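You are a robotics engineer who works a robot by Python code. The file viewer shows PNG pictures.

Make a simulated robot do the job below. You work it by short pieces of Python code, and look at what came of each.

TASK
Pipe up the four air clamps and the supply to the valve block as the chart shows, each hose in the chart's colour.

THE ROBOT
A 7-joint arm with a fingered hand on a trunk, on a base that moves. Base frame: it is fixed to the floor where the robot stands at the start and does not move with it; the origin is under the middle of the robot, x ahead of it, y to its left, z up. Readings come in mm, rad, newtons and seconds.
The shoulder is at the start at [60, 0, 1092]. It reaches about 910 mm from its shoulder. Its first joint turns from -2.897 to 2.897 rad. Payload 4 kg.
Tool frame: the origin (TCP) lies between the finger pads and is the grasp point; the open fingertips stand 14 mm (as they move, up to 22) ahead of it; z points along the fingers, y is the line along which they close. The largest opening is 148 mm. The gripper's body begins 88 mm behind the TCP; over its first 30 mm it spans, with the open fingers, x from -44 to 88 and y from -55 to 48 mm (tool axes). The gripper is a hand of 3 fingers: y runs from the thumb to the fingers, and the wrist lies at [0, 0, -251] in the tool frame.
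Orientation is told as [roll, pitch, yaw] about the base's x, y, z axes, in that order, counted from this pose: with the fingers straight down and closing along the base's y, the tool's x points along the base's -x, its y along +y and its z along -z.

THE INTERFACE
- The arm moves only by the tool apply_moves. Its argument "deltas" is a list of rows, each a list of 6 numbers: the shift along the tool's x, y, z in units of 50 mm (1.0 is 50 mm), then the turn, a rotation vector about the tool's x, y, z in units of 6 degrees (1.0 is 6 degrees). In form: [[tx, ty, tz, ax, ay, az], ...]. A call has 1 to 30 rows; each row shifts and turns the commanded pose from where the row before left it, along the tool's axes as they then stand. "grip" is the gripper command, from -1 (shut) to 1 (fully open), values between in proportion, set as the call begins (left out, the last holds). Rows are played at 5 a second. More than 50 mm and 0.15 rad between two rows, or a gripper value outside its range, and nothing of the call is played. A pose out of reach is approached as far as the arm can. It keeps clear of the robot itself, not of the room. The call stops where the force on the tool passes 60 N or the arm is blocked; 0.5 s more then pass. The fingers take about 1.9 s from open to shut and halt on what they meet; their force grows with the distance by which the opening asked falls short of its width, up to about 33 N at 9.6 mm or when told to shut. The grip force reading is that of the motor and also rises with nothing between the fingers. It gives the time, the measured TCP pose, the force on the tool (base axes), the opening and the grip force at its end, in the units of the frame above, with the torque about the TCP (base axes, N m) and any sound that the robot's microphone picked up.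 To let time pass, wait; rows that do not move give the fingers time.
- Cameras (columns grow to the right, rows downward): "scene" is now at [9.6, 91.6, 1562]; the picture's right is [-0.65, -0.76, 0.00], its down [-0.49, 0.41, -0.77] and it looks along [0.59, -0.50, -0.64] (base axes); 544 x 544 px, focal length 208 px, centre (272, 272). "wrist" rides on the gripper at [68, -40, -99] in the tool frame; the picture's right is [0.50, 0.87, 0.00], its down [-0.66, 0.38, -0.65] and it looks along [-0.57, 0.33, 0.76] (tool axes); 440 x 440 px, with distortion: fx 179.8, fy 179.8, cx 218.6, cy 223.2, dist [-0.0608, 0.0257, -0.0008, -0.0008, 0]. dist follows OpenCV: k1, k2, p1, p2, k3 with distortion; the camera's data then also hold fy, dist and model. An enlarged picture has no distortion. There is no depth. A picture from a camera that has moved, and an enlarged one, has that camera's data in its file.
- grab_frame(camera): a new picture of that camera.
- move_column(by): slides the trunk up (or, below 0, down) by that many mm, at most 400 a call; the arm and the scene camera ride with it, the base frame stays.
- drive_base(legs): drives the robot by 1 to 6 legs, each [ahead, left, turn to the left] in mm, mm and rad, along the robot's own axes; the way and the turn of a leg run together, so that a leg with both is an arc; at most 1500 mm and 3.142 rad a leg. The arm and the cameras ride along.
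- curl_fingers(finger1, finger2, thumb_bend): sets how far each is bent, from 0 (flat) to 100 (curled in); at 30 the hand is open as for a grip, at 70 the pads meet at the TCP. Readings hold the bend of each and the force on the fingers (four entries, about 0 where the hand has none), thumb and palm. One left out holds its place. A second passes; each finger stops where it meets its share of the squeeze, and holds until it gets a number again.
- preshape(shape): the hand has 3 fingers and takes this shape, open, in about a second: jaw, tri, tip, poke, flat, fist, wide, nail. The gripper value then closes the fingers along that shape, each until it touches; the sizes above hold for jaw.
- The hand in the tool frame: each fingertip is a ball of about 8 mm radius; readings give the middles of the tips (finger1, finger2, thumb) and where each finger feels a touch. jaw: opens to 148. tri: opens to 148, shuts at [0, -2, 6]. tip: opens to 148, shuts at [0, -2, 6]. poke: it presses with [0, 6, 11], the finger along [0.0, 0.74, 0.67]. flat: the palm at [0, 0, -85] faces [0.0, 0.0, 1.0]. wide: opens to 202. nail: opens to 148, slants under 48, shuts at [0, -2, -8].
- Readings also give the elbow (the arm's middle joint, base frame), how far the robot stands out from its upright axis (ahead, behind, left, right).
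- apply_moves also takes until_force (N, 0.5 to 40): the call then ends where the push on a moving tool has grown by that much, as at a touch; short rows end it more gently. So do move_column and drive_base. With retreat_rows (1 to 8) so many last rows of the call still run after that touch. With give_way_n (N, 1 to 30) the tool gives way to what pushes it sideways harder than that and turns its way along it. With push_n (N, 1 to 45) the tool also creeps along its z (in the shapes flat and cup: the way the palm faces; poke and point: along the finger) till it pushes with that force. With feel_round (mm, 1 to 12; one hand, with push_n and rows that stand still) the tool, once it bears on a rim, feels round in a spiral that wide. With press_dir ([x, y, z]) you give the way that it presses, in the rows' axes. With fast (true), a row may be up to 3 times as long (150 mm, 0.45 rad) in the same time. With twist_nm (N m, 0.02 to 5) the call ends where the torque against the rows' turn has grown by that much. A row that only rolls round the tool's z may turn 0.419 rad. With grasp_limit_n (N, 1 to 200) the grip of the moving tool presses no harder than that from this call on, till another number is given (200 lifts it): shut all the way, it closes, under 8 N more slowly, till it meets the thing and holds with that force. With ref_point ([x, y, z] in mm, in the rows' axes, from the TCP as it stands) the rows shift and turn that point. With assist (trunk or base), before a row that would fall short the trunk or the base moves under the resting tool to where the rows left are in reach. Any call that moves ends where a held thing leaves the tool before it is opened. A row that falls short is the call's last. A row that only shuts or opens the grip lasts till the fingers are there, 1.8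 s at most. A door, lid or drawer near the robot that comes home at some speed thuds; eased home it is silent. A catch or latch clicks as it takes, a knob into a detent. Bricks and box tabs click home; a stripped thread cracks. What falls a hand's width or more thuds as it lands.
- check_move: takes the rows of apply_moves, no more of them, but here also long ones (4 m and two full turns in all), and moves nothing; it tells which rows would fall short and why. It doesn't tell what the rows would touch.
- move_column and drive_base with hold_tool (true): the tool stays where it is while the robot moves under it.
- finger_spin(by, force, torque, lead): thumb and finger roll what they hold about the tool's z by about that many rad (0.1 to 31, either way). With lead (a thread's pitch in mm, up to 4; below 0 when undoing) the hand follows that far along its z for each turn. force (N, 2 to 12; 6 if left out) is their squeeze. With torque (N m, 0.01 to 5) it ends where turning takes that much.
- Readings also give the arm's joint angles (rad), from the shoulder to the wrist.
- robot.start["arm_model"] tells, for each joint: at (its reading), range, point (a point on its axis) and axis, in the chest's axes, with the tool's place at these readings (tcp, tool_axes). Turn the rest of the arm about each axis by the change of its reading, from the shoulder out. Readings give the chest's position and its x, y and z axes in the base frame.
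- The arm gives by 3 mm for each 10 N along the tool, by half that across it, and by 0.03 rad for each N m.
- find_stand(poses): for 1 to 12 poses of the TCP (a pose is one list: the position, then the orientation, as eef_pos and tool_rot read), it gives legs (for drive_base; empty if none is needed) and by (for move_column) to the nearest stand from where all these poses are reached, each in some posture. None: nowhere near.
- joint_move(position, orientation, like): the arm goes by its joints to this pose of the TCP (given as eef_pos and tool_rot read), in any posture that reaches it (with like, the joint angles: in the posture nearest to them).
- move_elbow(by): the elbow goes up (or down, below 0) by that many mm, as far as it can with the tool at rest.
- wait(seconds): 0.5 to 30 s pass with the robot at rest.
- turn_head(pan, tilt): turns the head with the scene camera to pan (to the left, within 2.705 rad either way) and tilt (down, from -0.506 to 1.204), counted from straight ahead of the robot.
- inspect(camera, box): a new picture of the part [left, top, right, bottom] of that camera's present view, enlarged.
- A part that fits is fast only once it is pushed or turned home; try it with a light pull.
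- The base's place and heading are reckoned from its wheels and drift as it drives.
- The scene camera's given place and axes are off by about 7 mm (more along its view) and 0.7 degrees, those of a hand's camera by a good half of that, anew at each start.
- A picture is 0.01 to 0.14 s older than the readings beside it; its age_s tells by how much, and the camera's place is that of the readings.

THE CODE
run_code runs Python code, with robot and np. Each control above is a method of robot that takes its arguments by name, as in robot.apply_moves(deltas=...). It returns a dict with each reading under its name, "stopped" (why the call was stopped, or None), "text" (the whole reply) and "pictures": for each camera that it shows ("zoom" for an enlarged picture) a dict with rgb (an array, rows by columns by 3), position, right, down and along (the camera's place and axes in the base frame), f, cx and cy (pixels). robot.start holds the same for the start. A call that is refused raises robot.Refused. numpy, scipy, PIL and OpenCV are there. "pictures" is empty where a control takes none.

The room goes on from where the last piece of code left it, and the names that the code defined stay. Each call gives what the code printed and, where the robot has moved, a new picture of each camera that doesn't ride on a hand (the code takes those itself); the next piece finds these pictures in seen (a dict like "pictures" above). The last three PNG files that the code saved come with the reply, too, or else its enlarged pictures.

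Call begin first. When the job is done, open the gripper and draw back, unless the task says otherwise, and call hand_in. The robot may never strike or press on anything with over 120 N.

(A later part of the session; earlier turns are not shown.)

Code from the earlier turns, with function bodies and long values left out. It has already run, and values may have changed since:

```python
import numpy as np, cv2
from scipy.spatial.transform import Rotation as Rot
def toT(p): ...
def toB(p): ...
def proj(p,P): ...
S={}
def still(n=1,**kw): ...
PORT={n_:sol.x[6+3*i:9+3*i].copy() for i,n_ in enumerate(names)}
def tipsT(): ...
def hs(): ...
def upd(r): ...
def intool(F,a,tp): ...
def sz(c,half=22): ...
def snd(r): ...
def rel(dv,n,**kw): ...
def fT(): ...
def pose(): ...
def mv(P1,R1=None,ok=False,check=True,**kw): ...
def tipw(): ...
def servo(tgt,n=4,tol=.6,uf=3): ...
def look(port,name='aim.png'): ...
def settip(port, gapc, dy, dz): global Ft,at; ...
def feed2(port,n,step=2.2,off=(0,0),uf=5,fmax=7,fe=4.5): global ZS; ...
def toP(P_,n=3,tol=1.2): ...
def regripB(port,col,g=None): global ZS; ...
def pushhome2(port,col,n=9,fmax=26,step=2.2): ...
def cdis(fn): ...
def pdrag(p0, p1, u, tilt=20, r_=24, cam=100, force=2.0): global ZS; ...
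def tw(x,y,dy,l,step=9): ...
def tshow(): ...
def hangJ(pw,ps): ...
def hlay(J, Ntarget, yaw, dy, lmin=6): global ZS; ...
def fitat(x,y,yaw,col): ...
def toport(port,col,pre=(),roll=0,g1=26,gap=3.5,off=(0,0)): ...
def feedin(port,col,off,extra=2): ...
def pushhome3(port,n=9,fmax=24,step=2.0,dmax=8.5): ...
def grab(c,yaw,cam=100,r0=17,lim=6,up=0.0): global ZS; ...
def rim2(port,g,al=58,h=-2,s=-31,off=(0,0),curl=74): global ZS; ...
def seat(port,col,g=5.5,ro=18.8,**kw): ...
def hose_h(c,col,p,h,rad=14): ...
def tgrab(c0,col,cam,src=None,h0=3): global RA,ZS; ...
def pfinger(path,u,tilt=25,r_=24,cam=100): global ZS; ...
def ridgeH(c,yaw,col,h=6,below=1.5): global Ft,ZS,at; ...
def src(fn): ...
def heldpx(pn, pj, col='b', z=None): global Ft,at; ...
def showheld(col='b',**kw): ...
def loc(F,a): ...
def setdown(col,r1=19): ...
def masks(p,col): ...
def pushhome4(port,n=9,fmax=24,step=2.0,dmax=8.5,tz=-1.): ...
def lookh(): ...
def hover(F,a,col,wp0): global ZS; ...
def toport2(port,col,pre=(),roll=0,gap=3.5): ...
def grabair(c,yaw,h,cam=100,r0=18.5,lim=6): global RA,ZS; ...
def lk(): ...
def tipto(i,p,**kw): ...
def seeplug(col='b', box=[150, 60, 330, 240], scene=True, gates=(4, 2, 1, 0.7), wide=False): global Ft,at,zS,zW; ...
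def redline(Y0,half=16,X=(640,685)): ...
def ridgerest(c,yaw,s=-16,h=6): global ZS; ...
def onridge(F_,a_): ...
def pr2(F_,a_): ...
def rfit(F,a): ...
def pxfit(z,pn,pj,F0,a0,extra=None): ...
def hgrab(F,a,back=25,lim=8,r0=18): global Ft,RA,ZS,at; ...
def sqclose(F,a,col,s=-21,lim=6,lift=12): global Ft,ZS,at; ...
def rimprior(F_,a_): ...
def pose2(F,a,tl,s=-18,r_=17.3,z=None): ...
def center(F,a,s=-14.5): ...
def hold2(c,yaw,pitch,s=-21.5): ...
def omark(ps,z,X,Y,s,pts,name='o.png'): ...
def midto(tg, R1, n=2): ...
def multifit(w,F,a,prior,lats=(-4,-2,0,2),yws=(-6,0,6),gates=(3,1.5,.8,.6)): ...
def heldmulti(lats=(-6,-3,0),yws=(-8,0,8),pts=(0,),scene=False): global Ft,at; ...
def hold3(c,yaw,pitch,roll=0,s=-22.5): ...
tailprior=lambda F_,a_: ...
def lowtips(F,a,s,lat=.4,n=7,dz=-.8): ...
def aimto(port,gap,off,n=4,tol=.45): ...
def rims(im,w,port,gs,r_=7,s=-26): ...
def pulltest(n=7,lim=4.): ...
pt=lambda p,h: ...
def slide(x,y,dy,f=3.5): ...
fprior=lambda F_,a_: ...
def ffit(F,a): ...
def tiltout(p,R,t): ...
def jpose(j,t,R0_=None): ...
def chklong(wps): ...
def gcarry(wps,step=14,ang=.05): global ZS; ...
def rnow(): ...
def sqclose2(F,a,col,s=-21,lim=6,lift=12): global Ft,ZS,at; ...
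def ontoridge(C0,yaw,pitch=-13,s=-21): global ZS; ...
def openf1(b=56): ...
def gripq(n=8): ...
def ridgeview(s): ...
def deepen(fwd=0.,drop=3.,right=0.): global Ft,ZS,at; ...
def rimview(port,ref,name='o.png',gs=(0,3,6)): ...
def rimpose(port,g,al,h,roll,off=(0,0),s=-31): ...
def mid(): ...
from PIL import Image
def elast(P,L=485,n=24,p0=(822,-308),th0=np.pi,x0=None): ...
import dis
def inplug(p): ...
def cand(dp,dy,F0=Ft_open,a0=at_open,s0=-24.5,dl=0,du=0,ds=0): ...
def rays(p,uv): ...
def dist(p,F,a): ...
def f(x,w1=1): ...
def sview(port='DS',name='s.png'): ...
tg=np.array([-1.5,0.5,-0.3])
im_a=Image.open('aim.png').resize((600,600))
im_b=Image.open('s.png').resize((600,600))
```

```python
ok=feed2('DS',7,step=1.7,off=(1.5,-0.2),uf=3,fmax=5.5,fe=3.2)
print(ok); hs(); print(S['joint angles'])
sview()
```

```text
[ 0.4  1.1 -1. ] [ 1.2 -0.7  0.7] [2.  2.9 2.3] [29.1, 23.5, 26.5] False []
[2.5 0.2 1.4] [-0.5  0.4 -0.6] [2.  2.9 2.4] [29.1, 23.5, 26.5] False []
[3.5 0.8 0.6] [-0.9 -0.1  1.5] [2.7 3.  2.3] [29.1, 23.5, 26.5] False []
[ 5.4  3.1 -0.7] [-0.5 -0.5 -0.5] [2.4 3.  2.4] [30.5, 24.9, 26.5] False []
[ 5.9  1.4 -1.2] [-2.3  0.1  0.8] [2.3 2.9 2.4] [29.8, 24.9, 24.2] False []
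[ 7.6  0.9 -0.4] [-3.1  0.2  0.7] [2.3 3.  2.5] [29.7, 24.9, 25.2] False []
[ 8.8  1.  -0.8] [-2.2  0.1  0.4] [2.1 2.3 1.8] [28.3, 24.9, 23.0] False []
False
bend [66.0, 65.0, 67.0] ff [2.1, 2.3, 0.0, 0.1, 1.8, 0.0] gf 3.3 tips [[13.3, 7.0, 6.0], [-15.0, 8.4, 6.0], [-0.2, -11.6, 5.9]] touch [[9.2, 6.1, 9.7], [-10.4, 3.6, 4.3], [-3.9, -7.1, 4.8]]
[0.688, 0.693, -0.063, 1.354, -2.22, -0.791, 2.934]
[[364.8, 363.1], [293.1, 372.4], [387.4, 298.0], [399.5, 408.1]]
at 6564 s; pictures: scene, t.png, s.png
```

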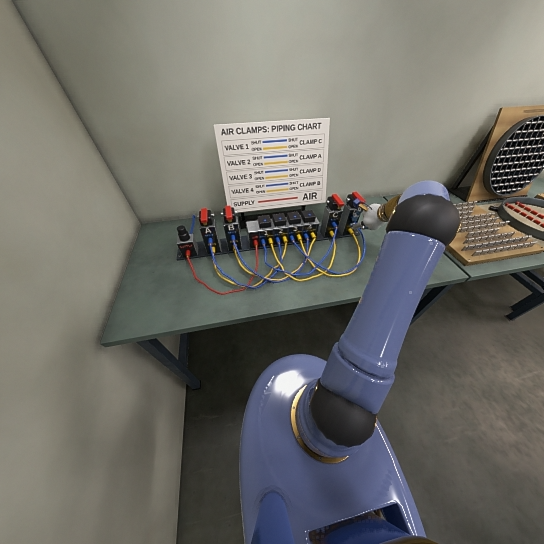

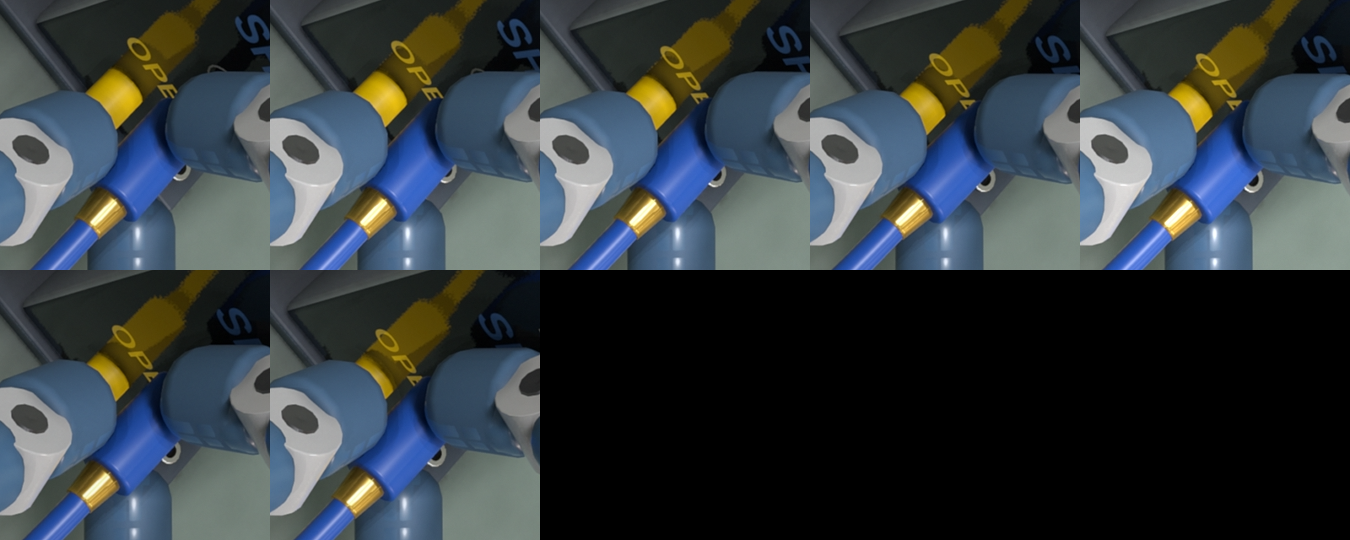

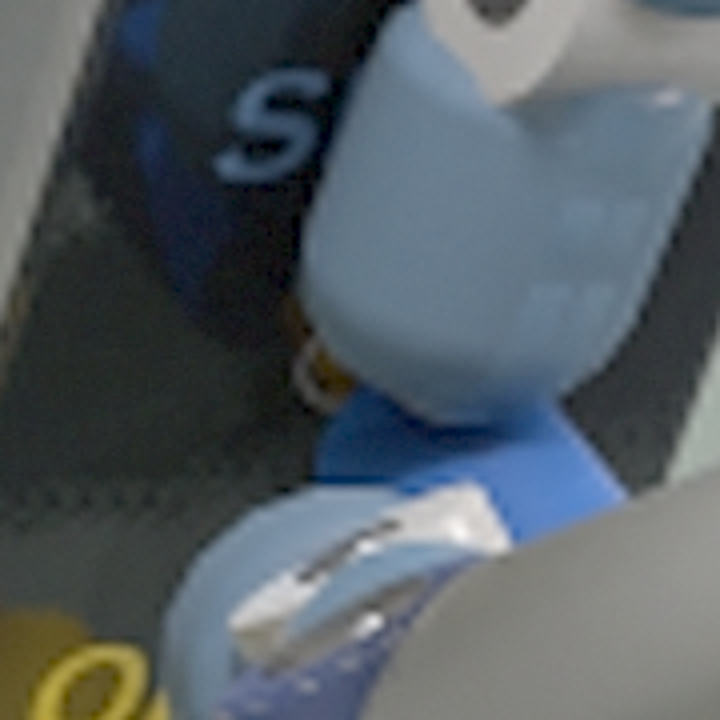

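```python
f=rimview; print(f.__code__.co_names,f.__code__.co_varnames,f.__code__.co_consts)
print(rimview('DS','DO',gs=(4,6,8,10)))
```

```text
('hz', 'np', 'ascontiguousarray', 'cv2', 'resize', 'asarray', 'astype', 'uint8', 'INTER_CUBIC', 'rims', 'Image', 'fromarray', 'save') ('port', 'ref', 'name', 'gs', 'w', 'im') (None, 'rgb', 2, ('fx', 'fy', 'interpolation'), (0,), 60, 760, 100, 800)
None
at 6564 s; pictures: o.png
```

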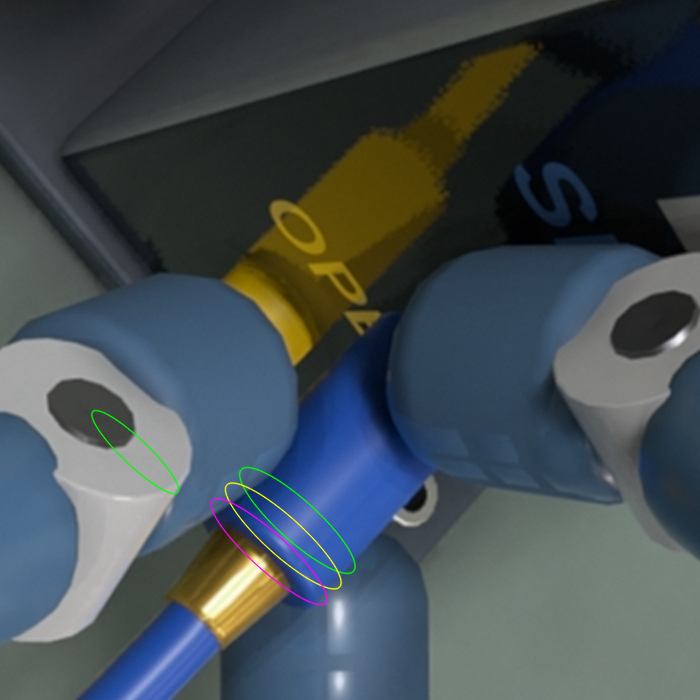

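```python
ok=feed2('DS',2,step=1.6,off=(1.4,-0.5),uf=3,fmax=6,fe=5)
print(ok); hs(); print(S['joint angles'],S['moment'])
rimview('DS','DO',gs=(4,6,8)); sview()
```

```text
[10.   0.3 -0.1] [-5.7 -1.1 -0.4] [4.4 2.7 1.9] [27.5, 24.9, 22.9] False []
False
bend [67.0, 65.0, 67.0] ff [4.4, 2.7, 0.1, 0.0, 1.9, 0.0] gf 4.5 tips [[12.5, 7.4, 4.7], [-15.0, 8.4, 6.0], [-0.2, -11.6, 5.9]] touch [[8.2, 6.5, 9.6], [-10.8, 4.5, 3.9], [-2.8, -7.3, 5.0]]
[0.686, 0.695, -0.063, 1.349, -2.22, -0.791, 2.937] [0.0, -0.07, -0.01]
[[364.8, 363.1], [293.1, 372.4], [387.4, 298.0], [399.5, 408.1]]
at 6565 s; pictures: scene, t.png, o.png, s.png
```

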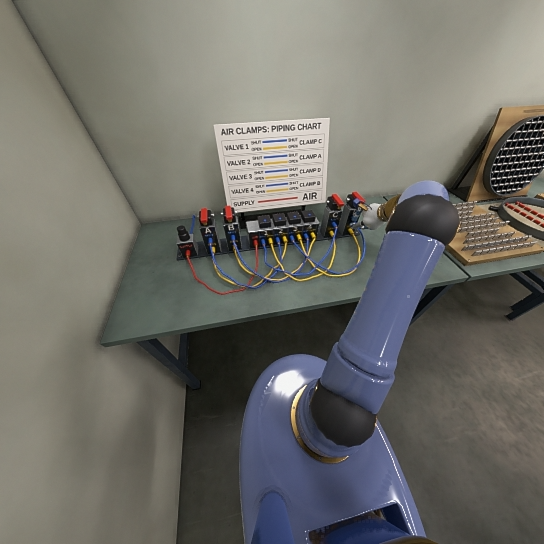

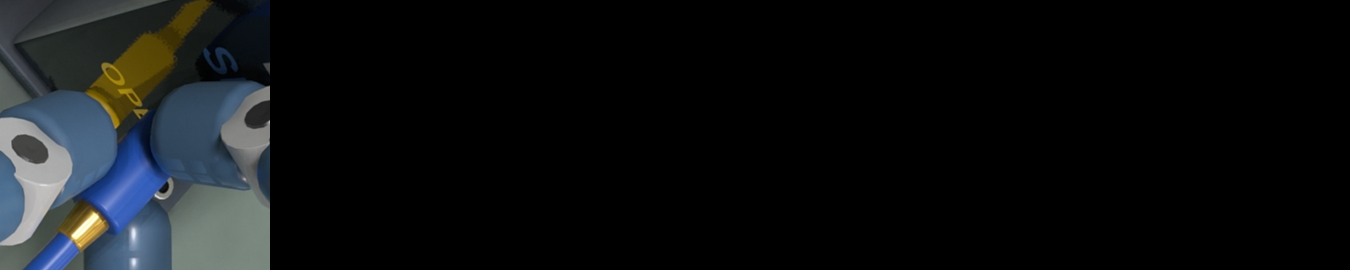

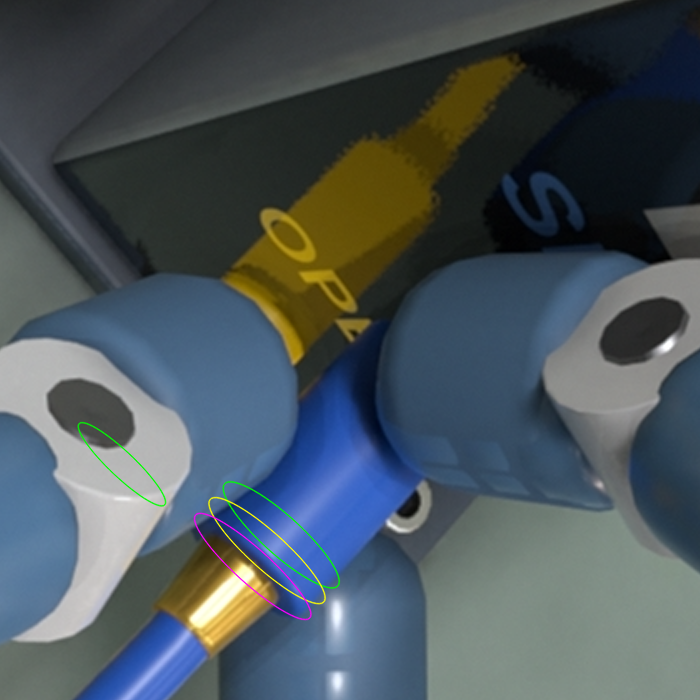

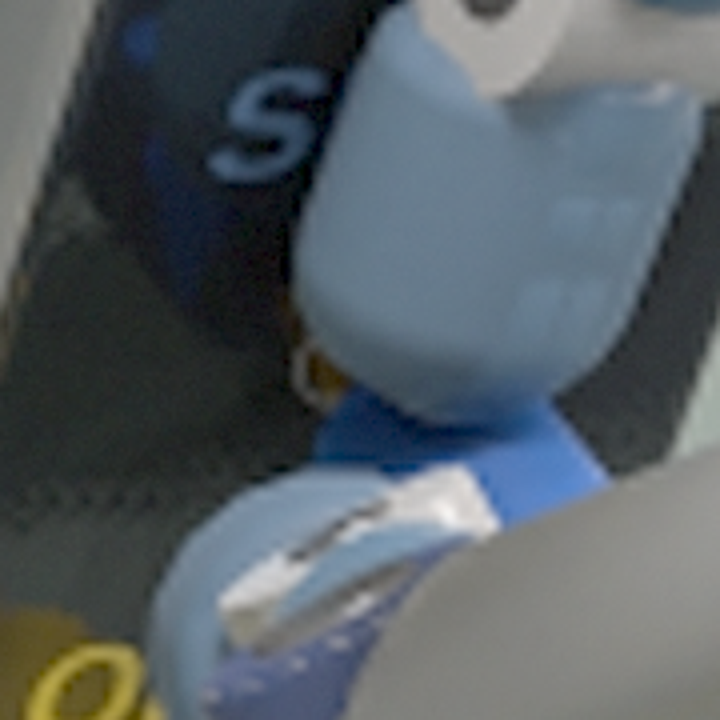

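```python
rel([-0.8,0,0],1); still(1)
print(S['force'],S['finger forces'])
c=mid(); print(c-PORT['DS'])
for k in range(3):
    P,R=pose()
    Rr=Rot.from_rotvec([0,-np.radians(2.4),0]).as_matrix()
    cm=mid()
    tgt=c
    mv(tgt+Rr@(P-cm),Rr@R,step=3,ang=.02); still(1)
    print((mid()-PORT['DS']).round(1),S['force'],S['finger forces'],S['bend'],S['stopped'])
    if S['finger forces'][1]<1.2 or S['finger forces'][4]<1.0: break
hs()
rimview('DS','DO',gs=(4,6,8)); sview()
```

```text
[-4.0, 1.1, -0.7] [4.3, 2.7, 0.0, 0.0, 1.9, 0.0]
[-29.318   1.361  -1.648]
[-29.3   1.7  -1.5] [-1.8, 0.0, -1.4] [1.1, 2.6, 0.1, 0.0, 2.0, 0.1] [67.0, 65.0, 67.0] None
[-29.4   3.2  -2.1] [-0.9, -0.2, -0.7] [0.9, 2.4, 0.0, 0.0, 1.8, 0.1] [67.0, 65.0, 67.0] None
[-30.1   1.   -1. ] [-1.0, 0.6, -0.8] [0.3, 2.3, 0.0, 0.0, 1.8, 0.0] [67.0, 65.0, 67.0] None
bend [67.0, 65.0, 67.0] ff [0.3, 2.3, 0.0, 0.0, 1.8, 0.0] gf 2.3 tips [[13.8, 6.3, 6.9], [-15.0, 8.4, 6.0], [-0.2, -11.6, 5.9]] touch [None, [-10.8, 4.0, 5.3], [-4.0, -7.2, 5.4]]
[[364.8, 363.1], [293.1, 372.4], [387.4, 298.0], [399.5, 408.1]]
at 6570 s; pictures: scene, o.png, s.png
```

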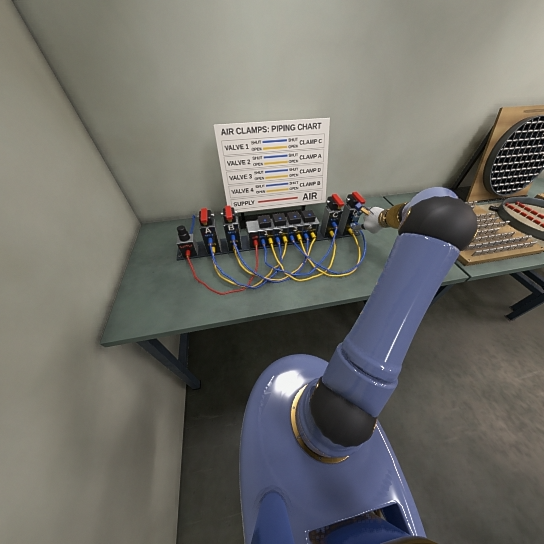

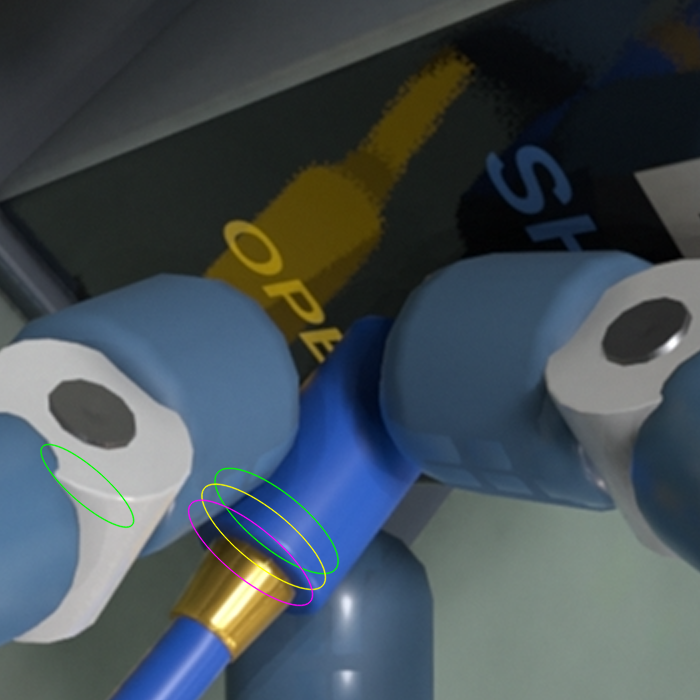

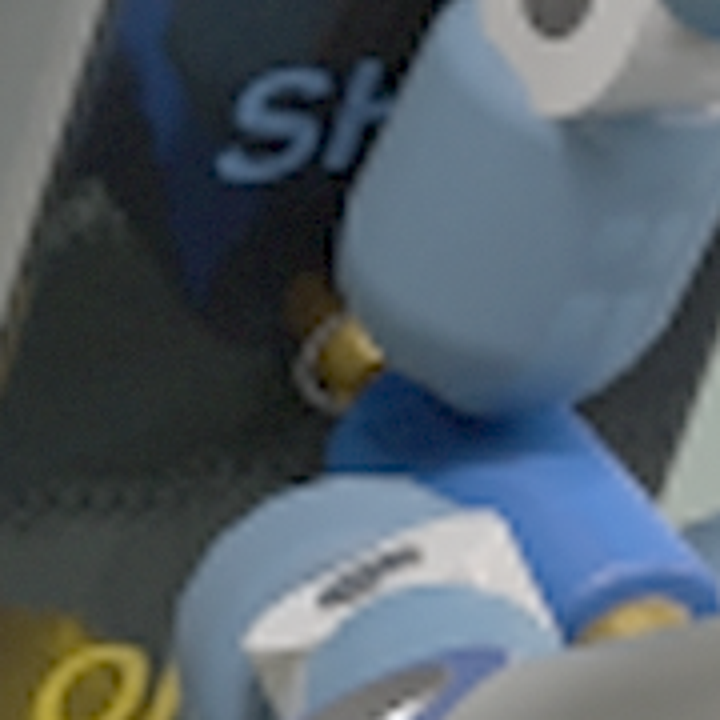

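```python
still(1)
Ft,at=intool(PORT['DS']+np.array([-8.3,0,0]),np.array([1.,0,0]),pose())
print(np.degrees(np.arcsin(at[2])))
ok=feed2('DS',3,step=1.5,off=(0.2,0.0),uf=3,fmax=5.5,fe=5)
print(ok); hs(); print(S['joint angles'],S['moment'])
rimview('DS','DO',gs=(4,6,8)); sview()
```

```text
49.55106064816604
[ 6.6 -0.5 -0.9] [-3.3  0.1 -0.3] [0.5 2.6 2.1] [27.0, 24.9, 21.9] False []
[10.6  0.6 -0.1] [-2.5  1.1 -1.3] [0.3 1.9 1.4] [25.9, 23.2, 21.9] False []
False
bend [67.0, 66.0, 67.0] ff [0.3, 1.9, 0.1, 0.1, 1.4, 0.1] gf 1.9 tips [[11.9, 6.7, 4.9], [-14.0, 7.1, 5.4], [-0.2, -11.6, 5.9]] touch [[5.9, 5.8, 10.1], [-10.7, 4.8, 4.0], [-3.3, -6.9, 5.6]]
[0.775, 0.682, 0.037, 1.443, -2.046, -0.719, 2.712] [0.02, 0.03, 0.01]
[[364.8, 363.1], [293.1, 372.4], [387.4, 298.0], [399.5, 408.1]]
at 6573 s; pictures: scene, t.png, o.png, s.png
```

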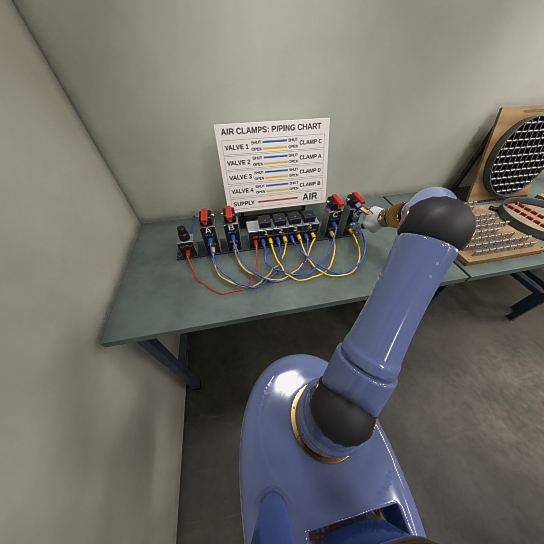

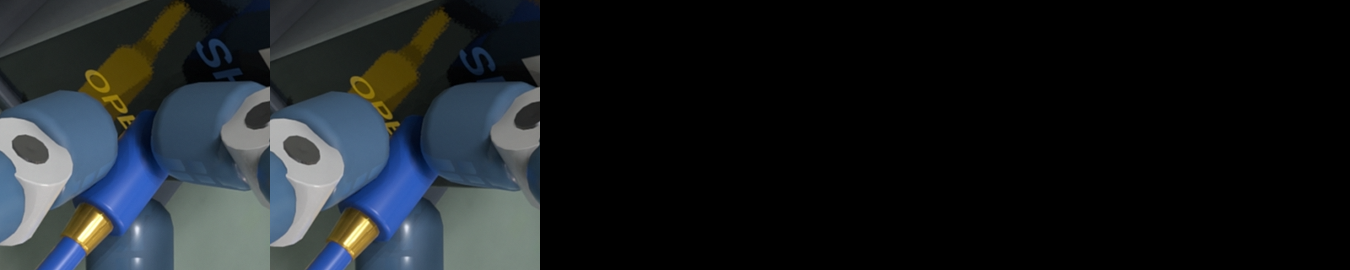

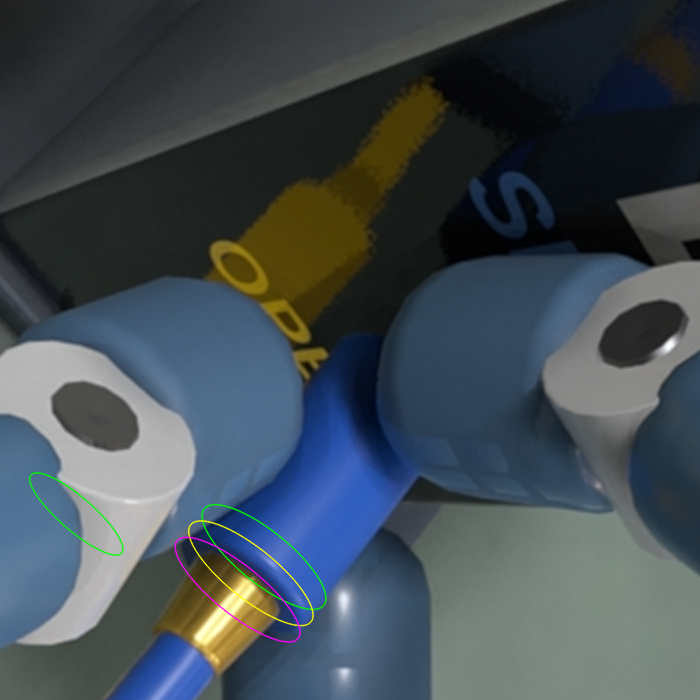

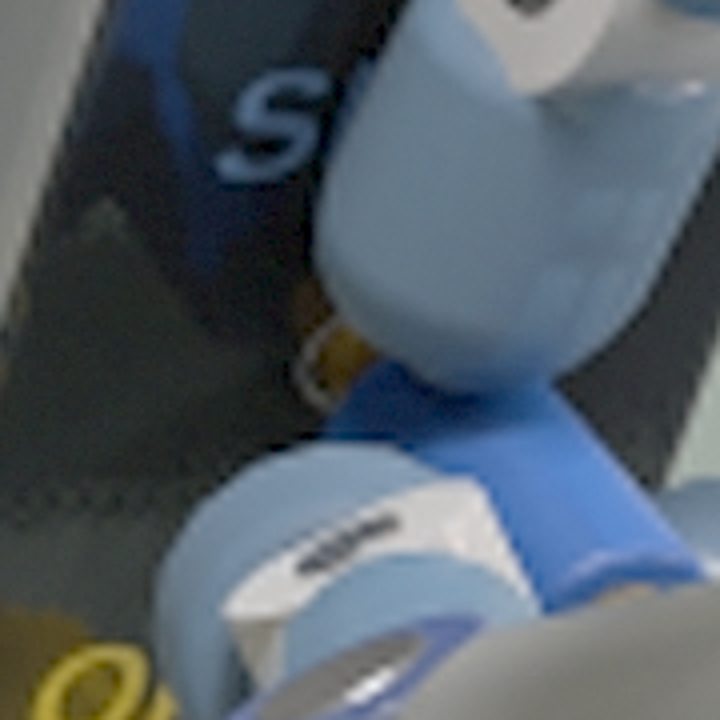

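```python
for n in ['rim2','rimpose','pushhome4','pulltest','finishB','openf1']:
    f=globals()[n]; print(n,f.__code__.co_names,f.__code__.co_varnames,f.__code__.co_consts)
print((tipsT()-PORT['DS']).round(1))
P,R=pose()
for roll in (0,8):
    o_=rimpose('DS',6.5,50,-1.2,roll,(0.8,0))
    print(roll,(o_[0]-P).round(1),np.degrees(Rot.from_matrix(o_[1]@R.T).as_rotvec()).round(1))
dis.dis(pushhome4)
```

```text
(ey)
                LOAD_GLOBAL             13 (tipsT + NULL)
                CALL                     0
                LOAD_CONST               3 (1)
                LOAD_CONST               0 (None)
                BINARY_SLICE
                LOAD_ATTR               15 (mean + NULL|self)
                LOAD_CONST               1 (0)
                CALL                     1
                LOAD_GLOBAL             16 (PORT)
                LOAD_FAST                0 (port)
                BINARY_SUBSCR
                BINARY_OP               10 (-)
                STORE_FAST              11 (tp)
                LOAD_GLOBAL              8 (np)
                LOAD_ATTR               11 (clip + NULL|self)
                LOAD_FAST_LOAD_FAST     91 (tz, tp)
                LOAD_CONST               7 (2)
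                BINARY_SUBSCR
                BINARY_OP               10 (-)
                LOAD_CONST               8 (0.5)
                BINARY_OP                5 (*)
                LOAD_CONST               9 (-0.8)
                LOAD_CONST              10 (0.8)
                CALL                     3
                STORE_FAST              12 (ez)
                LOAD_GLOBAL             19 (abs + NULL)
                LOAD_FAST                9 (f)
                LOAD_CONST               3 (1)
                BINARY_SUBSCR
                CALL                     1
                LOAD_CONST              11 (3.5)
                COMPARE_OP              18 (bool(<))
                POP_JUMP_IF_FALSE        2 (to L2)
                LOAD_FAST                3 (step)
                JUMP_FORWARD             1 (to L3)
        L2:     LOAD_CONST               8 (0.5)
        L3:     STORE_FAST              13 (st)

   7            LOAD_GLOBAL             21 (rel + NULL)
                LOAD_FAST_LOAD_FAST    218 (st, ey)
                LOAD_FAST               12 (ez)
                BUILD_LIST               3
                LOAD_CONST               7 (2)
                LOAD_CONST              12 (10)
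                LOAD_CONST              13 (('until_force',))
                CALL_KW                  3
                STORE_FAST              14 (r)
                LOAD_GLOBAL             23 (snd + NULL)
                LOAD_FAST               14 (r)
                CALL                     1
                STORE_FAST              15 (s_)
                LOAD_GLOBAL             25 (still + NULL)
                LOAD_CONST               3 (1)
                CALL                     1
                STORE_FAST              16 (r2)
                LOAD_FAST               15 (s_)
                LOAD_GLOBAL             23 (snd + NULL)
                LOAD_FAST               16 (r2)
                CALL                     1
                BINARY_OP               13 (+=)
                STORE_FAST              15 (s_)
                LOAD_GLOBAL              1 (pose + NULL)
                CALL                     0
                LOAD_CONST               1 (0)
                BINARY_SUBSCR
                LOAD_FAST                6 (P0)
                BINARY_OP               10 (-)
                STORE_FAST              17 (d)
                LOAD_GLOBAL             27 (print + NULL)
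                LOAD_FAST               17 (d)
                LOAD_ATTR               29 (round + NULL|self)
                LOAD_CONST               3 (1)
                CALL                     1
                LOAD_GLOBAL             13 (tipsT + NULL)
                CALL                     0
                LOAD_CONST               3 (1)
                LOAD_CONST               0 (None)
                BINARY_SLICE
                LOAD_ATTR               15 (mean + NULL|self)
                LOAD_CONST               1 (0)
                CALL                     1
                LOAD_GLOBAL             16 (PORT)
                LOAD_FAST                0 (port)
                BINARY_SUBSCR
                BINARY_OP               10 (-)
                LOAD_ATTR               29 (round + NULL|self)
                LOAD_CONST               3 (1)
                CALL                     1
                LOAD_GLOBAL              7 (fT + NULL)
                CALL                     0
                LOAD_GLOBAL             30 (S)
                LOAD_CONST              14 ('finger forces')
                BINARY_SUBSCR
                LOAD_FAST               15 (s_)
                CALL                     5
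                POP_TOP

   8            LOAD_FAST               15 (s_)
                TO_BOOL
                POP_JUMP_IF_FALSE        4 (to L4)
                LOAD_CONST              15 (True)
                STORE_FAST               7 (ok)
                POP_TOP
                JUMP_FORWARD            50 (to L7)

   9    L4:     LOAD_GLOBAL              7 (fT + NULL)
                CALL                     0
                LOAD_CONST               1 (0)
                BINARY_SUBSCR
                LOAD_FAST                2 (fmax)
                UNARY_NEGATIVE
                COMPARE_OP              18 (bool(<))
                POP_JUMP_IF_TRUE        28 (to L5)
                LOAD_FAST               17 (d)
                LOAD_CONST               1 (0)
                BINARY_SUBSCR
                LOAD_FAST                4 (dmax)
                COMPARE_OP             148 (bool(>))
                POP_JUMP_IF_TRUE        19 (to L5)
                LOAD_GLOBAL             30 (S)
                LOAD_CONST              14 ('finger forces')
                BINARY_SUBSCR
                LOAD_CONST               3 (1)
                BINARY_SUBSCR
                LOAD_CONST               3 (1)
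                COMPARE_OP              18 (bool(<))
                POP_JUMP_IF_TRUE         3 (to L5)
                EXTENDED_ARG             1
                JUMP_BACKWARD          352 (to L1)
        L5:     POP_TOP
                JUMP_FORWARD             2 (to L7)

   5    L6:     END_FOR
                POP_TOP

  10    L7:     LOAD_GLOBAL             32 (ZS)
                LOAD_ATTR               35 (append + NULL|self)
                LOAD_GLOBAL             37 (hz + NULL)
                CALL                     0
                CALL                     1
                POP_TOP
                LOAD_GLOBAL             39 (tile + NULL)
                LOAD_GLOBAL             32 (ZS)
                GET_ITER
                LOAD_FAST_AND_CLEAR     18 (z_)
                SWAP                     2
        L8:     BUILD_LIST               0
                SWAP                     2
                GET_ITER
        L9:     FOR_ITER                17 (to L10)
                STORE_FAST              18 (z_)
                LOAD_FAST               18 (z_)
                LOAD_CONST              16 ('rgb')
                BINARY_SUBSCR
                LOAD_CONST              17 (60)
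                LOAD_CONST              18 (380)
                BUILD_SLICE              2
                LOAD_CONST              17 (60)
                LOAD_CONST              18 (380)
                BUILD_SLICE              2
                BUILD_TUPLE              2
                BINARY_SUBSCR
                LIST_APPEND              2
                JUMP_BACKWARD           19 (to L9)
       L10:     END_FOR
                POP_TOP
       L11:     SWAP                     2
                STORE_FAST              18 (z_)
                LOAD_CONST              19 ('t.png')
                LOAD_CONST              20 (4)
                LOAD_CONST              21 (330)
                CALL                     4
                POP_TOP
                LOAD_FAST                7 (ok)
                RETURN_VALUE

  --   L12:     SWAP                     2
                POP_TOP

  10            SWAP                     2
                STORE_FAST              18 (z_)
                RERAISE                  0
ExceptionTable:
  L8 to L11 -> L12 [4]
at 6573 s; pictures: none, as the robot has not moved
```

```python
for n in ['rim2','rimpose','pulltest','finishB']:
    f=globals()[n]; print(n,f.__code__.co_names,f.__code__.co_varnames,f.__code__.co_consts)
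print((tipsT()-PORT['DS']).round(1))
P,R=pose()
for roll in (0,8):
    o_=rimpose('DS',6.5,50,-1.2,roll,(0.8,0))
    print(roll,(o_[0]-P).round(1),np.degrees(Rot.from_matrix(o_[1]@R.T).as_rotvec()).round(1))
```

```text
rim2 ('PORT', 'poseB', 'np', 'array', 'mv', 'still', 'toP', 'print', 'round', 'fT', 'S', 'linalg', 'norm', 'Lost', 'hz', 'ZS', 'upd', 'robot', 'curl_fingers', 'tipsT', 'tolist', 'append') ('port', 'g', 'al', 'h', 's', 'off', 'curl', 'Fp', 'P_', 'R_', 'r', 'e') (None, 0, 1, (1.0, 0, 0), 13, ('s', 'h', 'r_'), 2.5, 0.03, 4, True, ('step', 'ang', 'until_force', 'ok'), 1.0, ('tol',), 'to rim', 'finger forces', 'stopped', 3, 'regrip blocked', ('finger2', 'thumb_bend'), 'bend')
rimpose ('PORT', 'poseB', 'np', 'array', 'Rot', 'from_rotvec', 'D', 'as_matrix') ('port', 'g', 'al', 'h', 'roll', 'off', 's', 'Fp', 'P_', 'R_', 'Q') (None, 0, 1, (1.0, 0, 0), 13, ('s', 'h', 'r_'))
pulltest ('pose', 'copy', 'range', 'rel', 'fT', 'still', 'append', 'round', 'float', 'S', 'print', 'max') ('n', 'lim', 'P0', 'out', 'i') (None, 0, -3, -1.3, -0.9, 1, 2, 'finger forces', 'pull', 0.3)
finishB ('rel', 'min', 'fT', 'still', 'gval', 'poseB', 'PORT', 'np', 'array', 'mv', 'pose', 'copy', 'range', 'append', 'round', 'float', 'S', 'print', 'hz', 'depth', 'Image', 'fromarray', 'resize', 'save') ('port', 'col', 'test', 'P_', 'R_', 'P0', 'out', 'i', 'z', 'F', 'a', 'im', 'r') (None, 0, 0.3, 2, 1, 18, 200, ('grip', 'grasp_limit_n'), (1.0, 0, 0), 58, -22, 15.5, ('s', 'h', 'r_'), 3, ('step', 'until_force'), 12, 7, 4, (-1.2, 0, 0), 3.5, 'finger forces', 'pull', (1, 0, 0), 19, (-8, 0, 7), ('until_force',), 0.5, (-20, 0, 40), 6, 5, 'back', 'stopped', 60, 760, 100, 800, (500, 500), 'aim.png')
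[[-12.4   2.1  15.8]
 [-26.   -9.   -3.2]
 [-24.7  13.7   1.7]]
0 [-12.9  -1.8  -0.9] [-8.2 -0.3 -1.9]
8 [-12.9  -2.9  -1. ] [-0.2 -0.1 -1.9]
at 6573 s; pictures: none, as the robot has not moved
```

```python
def mf(n=5):
    still(n); return np.array(fT())
print(S['mean force'] if 'mean force' in S else None, mf(), S['mean force'])
rel([-0.5,0,0],1); print(mf(),(mid()-PORT['DS']).round(1),S['finger forces'])
for k in range(3):
    rel([0,0,-0.8],1); f_=mf(); print(f_,(mid()-PORT['DS']).round(1),S['finger forces'])
    if f_[2]>0.2: break
hs()
rimview('DS','DO',gs=(4,6,8)); sview()
```

```text
[-2.14, 1.16, -0.54] [-2.2  0.4 -1. ] [-1.87, 0.91, -0.68]
[-0.4  0.2  0.3] [-25.8   2.3  -1.1] [0.5, 2.0, 0.0, 0.0, 1.6, 0.0]
[-0.7  0.1 -0.1] [-25.8   2.1  -1.3] [0.6, 1.9, 0.0, 0.0, 1.5, 0.0]
[-0.7 -0.1  0.2] [-28.2   1.1  -2.7] [1.2, 2.0, 0.0, 0.1, 1.4, 0.0]
[-0.4  0.4  0.3] [-28.2   1.1  -2.7] [1.2, 2.0, 0.1, 0.0, 1.6, 0.0]
bend [67.0, 66.0, 67.0] ff [1.2, 2.0, 0.1, 0.0, 1.6, 0.0] gf 2.8 tips [[11.9, 6.7, 4.9], [-14.0, 7.1, 5.4], [-0.2, -11.6, 5.9]] touch [[6.9, 6.3, 10.4], [-9.5, 3.9, 4.0], [-2.1, -6.8, 4.5]]
[[364.8, 363.1], [293.1, 372.4], [387.4, 298.0], [399.5, 408.1]]
at 6580 s; pictures: scene, o.png, s.png
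```

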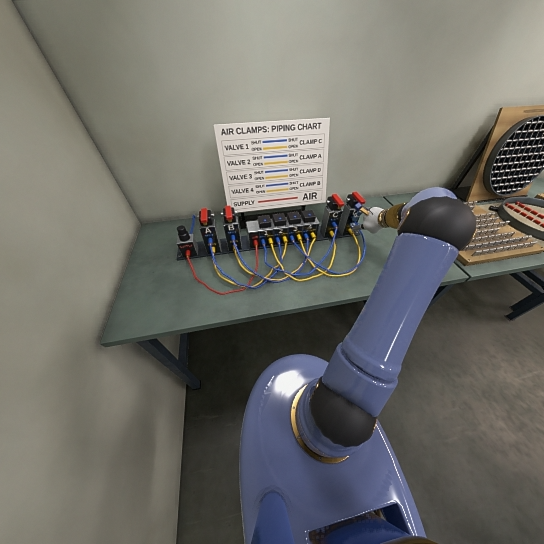

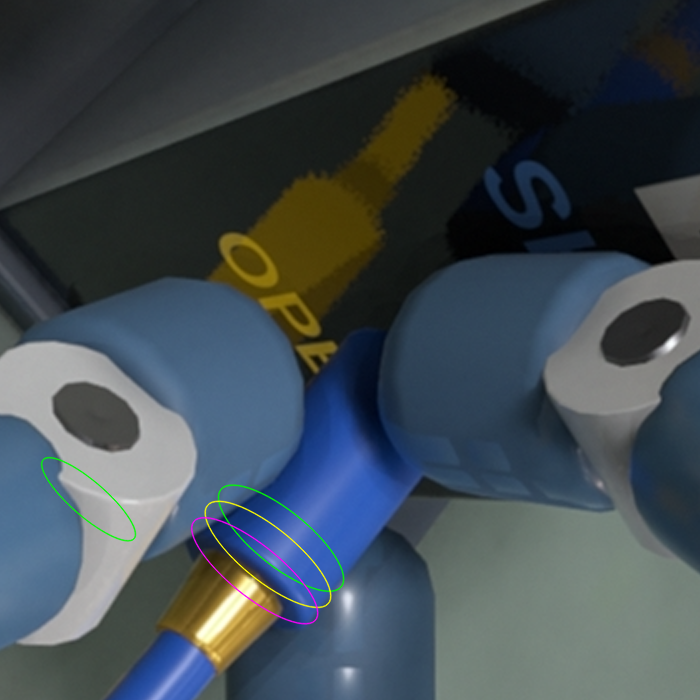

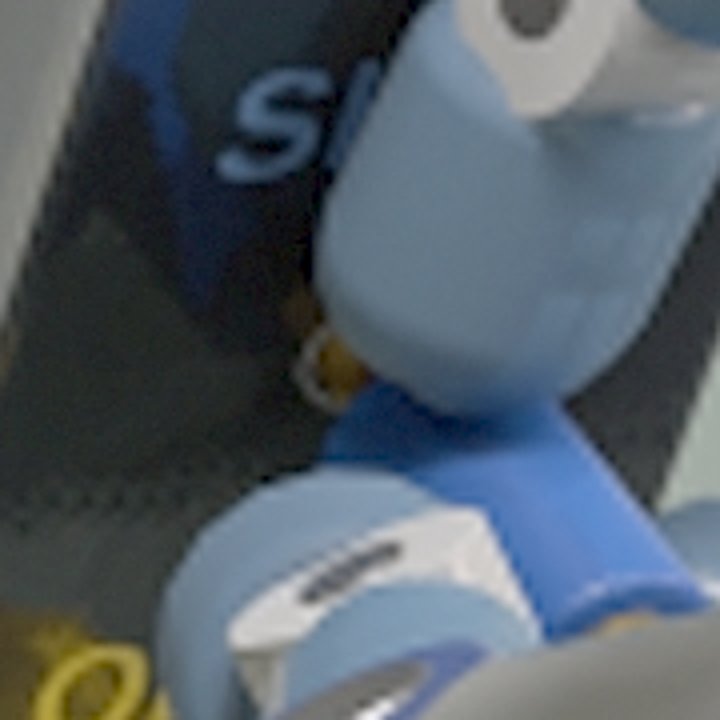

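```python
def mF(n=4):
    still(n); m=np.array(S['mean force']); f=np.array(S['force']); 
    return toT(m)-toT(np.zeros(3))
print(mF())
ims=[]
for k in range(4):
    f_=mF(3) if k==0 else f_
    d_=np.array([1.1,np.clip(0.3*f_[1],-.4,.4),np.clip(0.3*(f_[2]-0.2),-.4,.4)])
    r=rel(d_,1); f_=mF(4)
    print(d_.round(2),f_.round(2),(mid()-PORT['DS']).round(1),S['finger forces'],S['bend'],snd(r))
    sview(); ims.append(np.array(Image.open('s.png').resize((480,480))))
    if f_[0]<-3.6 or S['finger forces'][1]<1.0: break
Image.fromarray(np.hstack(ims)).save('t.png')
rimview('DS','DO',gs=(4,6,8))
```

```text
[-0.727  0.257  0.17 ]
[ 1.1   0.04 -0.09] [-2.5   0.17  0.18] [-28.2   1.9  -3.1] [1.3, 2.0, 0.1, 0.0, 1.7, 0.0] [67.0, 66.0, 67.0] []
[[364.8, 363.1], [293.1, 372.4], [387.4, 298.0], [399.5, 408.1]]
[ 1.1   0.05 -0.01] [-2.88  0.04  0.26] [-25.3   2.4  -1.9] [1.3, 2.1, 0.0, 0.1, 1.5, 0.0] [67.0, 66.0, 67.0] []
[[364.8, 363.1], [293.1, 372.4], [387.4, 298.0], [399.5, 408.1]]
[1.1  0.01 0.02] [-2.84  0.32  0.52] [-23.1   2.7  -3.4] [1.6, 1.9, 0.1, 0.0, 1.5, 0.0] [67.0, 66.0, 67.0] []
[[364.8, 363.1], [293.1, 372.4], [387.4, 298.0], [399.5, 408.1]]
[1.1 0.1 0.1] [-2.8   0.14  0.36] [-22.7   0.2  -1.9] [1.6, 2.1, 0.0, 0.0, 1.6, 0.1] [67.0, 66.0, 67.0] []
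[[364.8, 363.1], [293.1, 372.4], [387.4, 298.0], [399.5, 408.1]]
at 6587 s; pictures: scene, s.png, t.png, o.png
```

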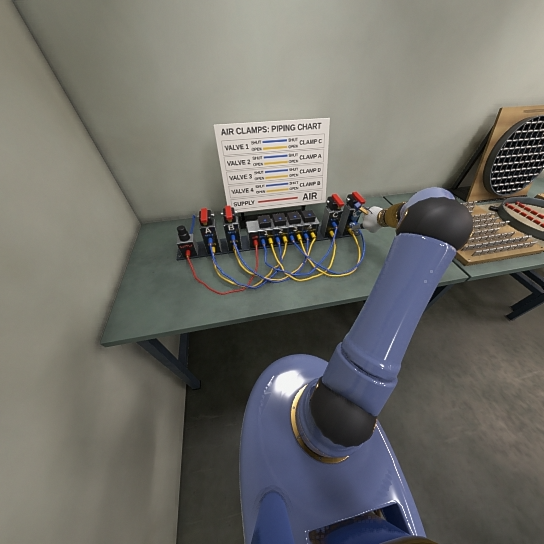

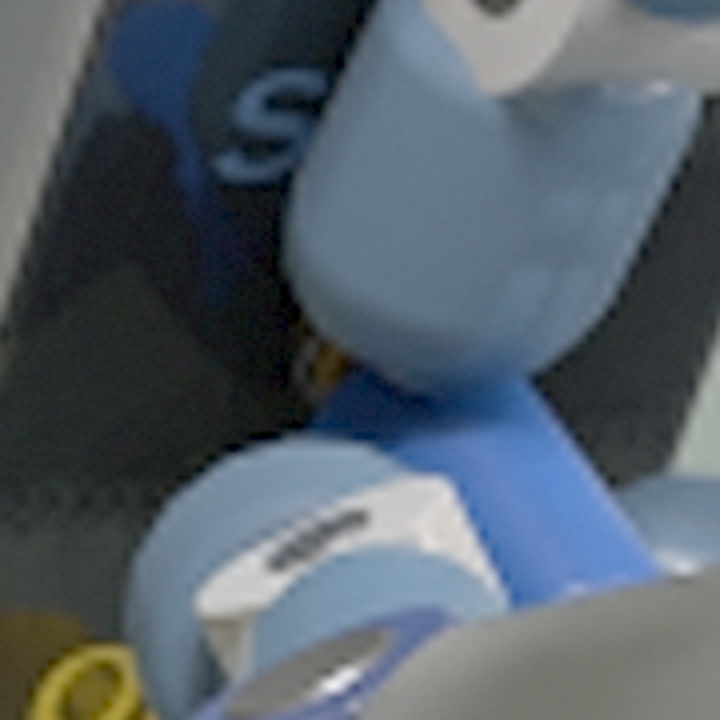

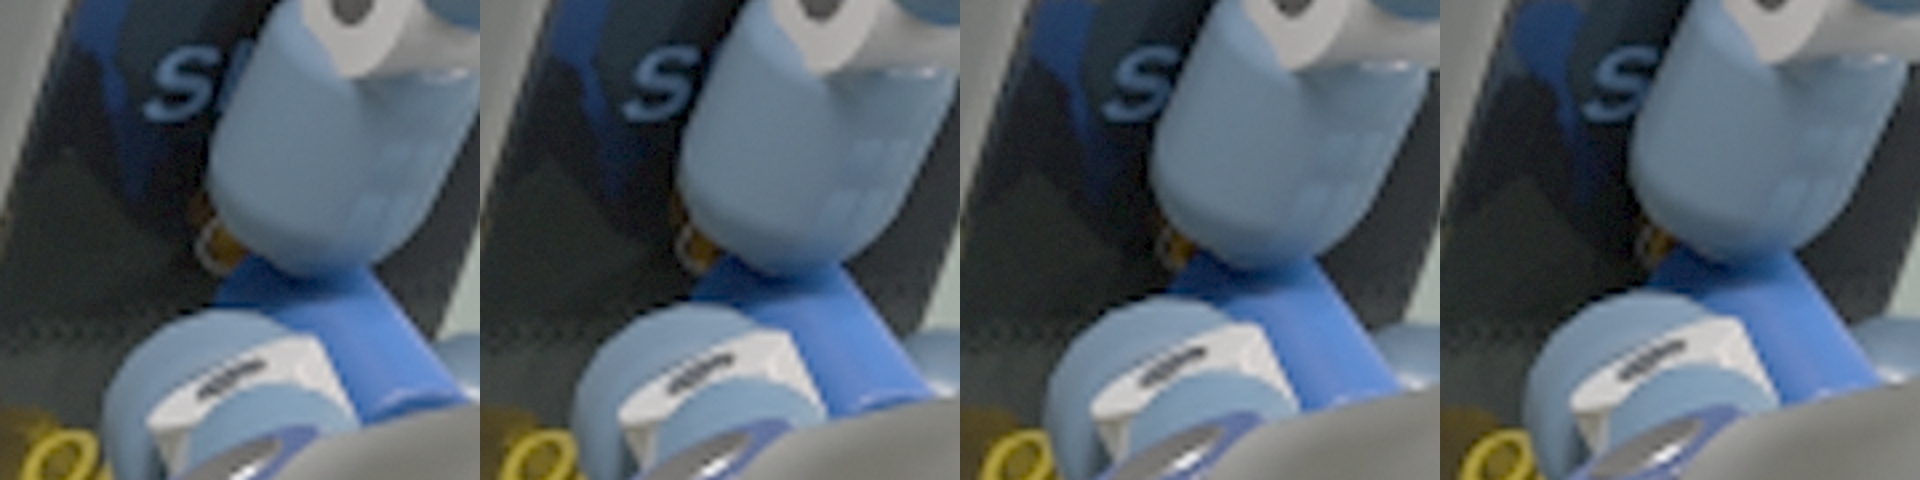

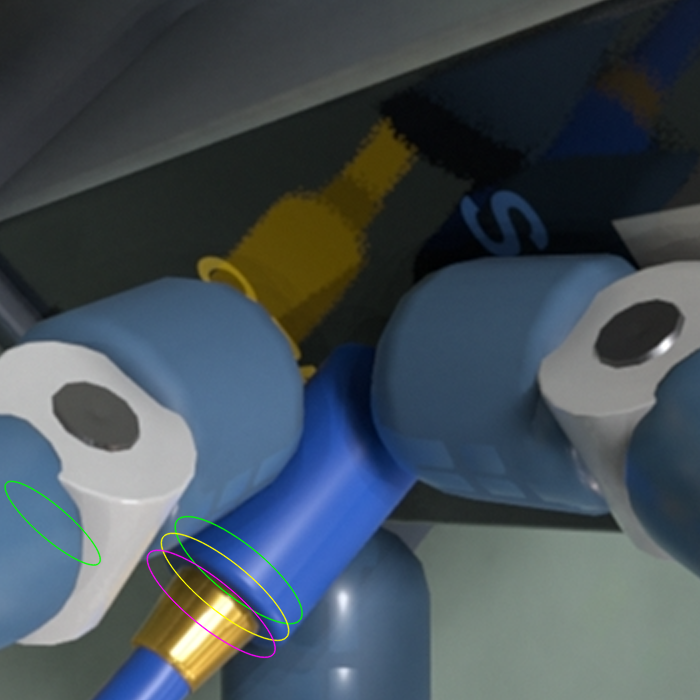

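```python
rel([-0.9,0,0],1); print(mF(3))
for k in range(3):
    upd(robot.curl_fingers(finger2=60,thumb_bend=61))
    t_=tipsT(); sep=np.linalg.norm(t_[1]-t_[2]); print(S['bend'],round(sep,1),S['finger forces'])
    if sep>33: break
rel([0,0,2.2],1); print(S['stopped'],mF(2),S['finger forces'],(tipsT()-PORT['DS']).round(1))
rimview('DS','DO',gs=(4,6,8)); sview()
```

```text
[-1.101  0.165  0.4  ]
[67.0, 63.0, 64.0] 34.9 [0.8, 0.0, 0.1, 0.1, 0.1, 0.0]
None [0.325 0.311 0.07 ] [0.0, 0.1, 0.0, 0.0, 0.0, 0.1] [[-11.    0.1  15.9]
 [-27.5 -19.9  -8.6]
 [-27.8  23.6  -1.2]]
[[364.8, 363.1], [293.1, 372.4], [387.4, 298.0], [399.5, 408.1]]
at 6591 s; pictures: scene, o.png, s.png
```

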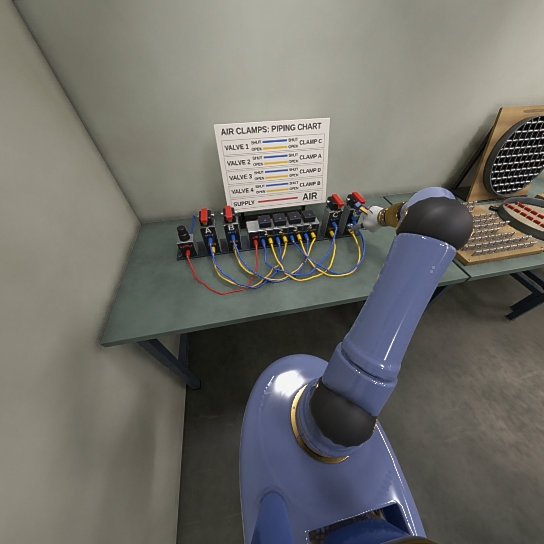

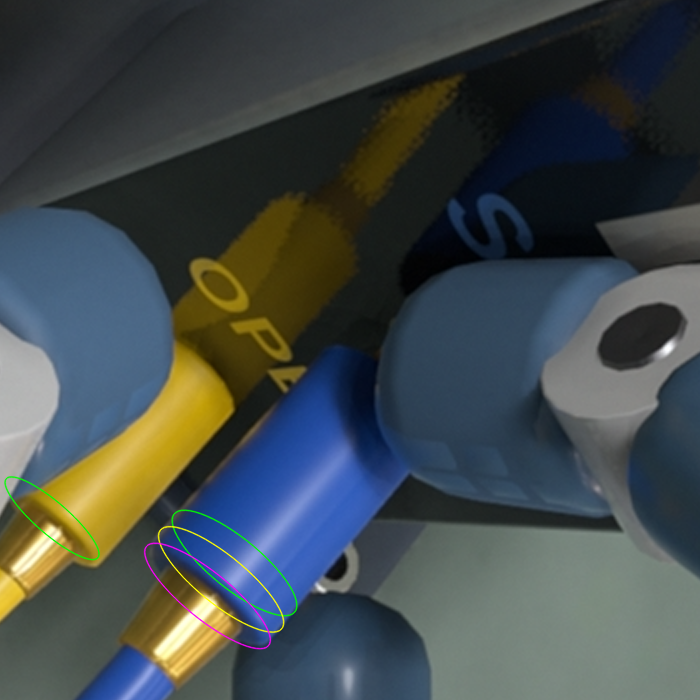

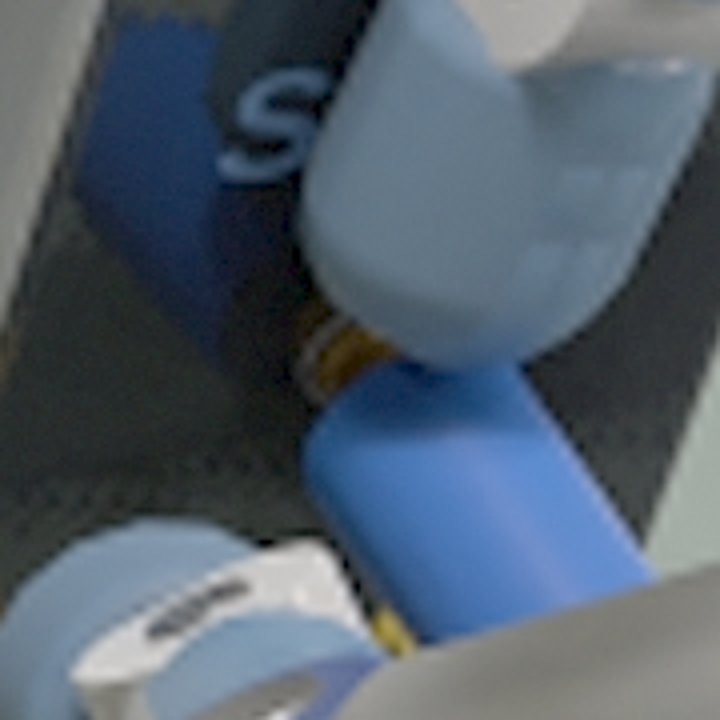

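```python
upd(robot.curl_fingers(finger1=65.5,finger2=63,thumb_bend=63))
still(1,grasp_limit_n=200)
hs()
P_,R_=rimpose('DS',6.7,50,-1.0,8,(0.8,0))
P,R=pose(); print((P_-P).round(1),np.degrees(Rot.from_matrix(R_@R.T).as_rotvec()).round(1))
mv(P_,R_,step=2.5,ang=.03,until_force=4,ok=True); still(2)
print(S['stopped'],(pose()[0]-P_).round(1),mF(2),S['finger forces'],(tipsT()-PORT['DS']).round(1))
rimview('DS','DO',gs=(4,6,8)); im1=np.array(Image.open('o.png'))
if max(S['finger forces'])<0.6:
    for b in (67,70,74):
        upd(robot.curl_fingers(finger2=b,thumb_bend=b))
        print(b,S['bend'],S['finger forces'],fT(),(tipsT()-PORT['DS']).round(1).tolist())
        if abs(fT()[1])>2.5: break
rimview('DS','DO',gs=(4,6,8)); im2=np.array(Image.open('o.png'))
Image.fromarray(np.hstack([im1,im2])).save('o.png'); sview()
```

```text
bend [65.0, 63.0, 63.0] ff [3.6, 0.1, 0.0, 0.1, 0.0, 0.1] gf 2.0 tips [[15.1, 8.4, 6.2], [-18.2, 11.6, 5.4], [0.4, -21.5, 6.0]] touch [[33.6, 19.8, -2.6], None, None]
[-14.1  -1.4  -0.1] [-0.2 -0.1 -1.8]
None [1.5 3.2 0.7] [0.204 0.314 0.06 ] [0.0, 0.0, 0.1, 0.0, 0.0, 0.0] [[-20.    1.8  18.6]
 [-38.8 -14.5  -5.3]
 [-38.8  23.2  -0.7]]
67 [65.0, 69.0, 66.0] [0.0, 1.9, 0.1, 0.0, 1.2, 0.0] [-1.4 -1.3 -1. ] [[-20.5, 1.4, 19.1], [-37.6, -7.3, 1.2], [-37.0, 14.2, 2.4]]
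70 [65.0, 68.0, 66.0] [0.1, 11.4, 0.0, 0.0, 3.7, 0.0] [-1.2 -5.1 -1.3] [[-20.7, -2.3, 18.9], [-34.9, -7.1, -2.9], [-37.8, 11.7, 1.7]]
[[364.8, 363.1], [293.1, 372.4], [387.4, 298.0], [399.5, 408.1]]
at 6597 s; pictures: scene, o.png, s.png
```

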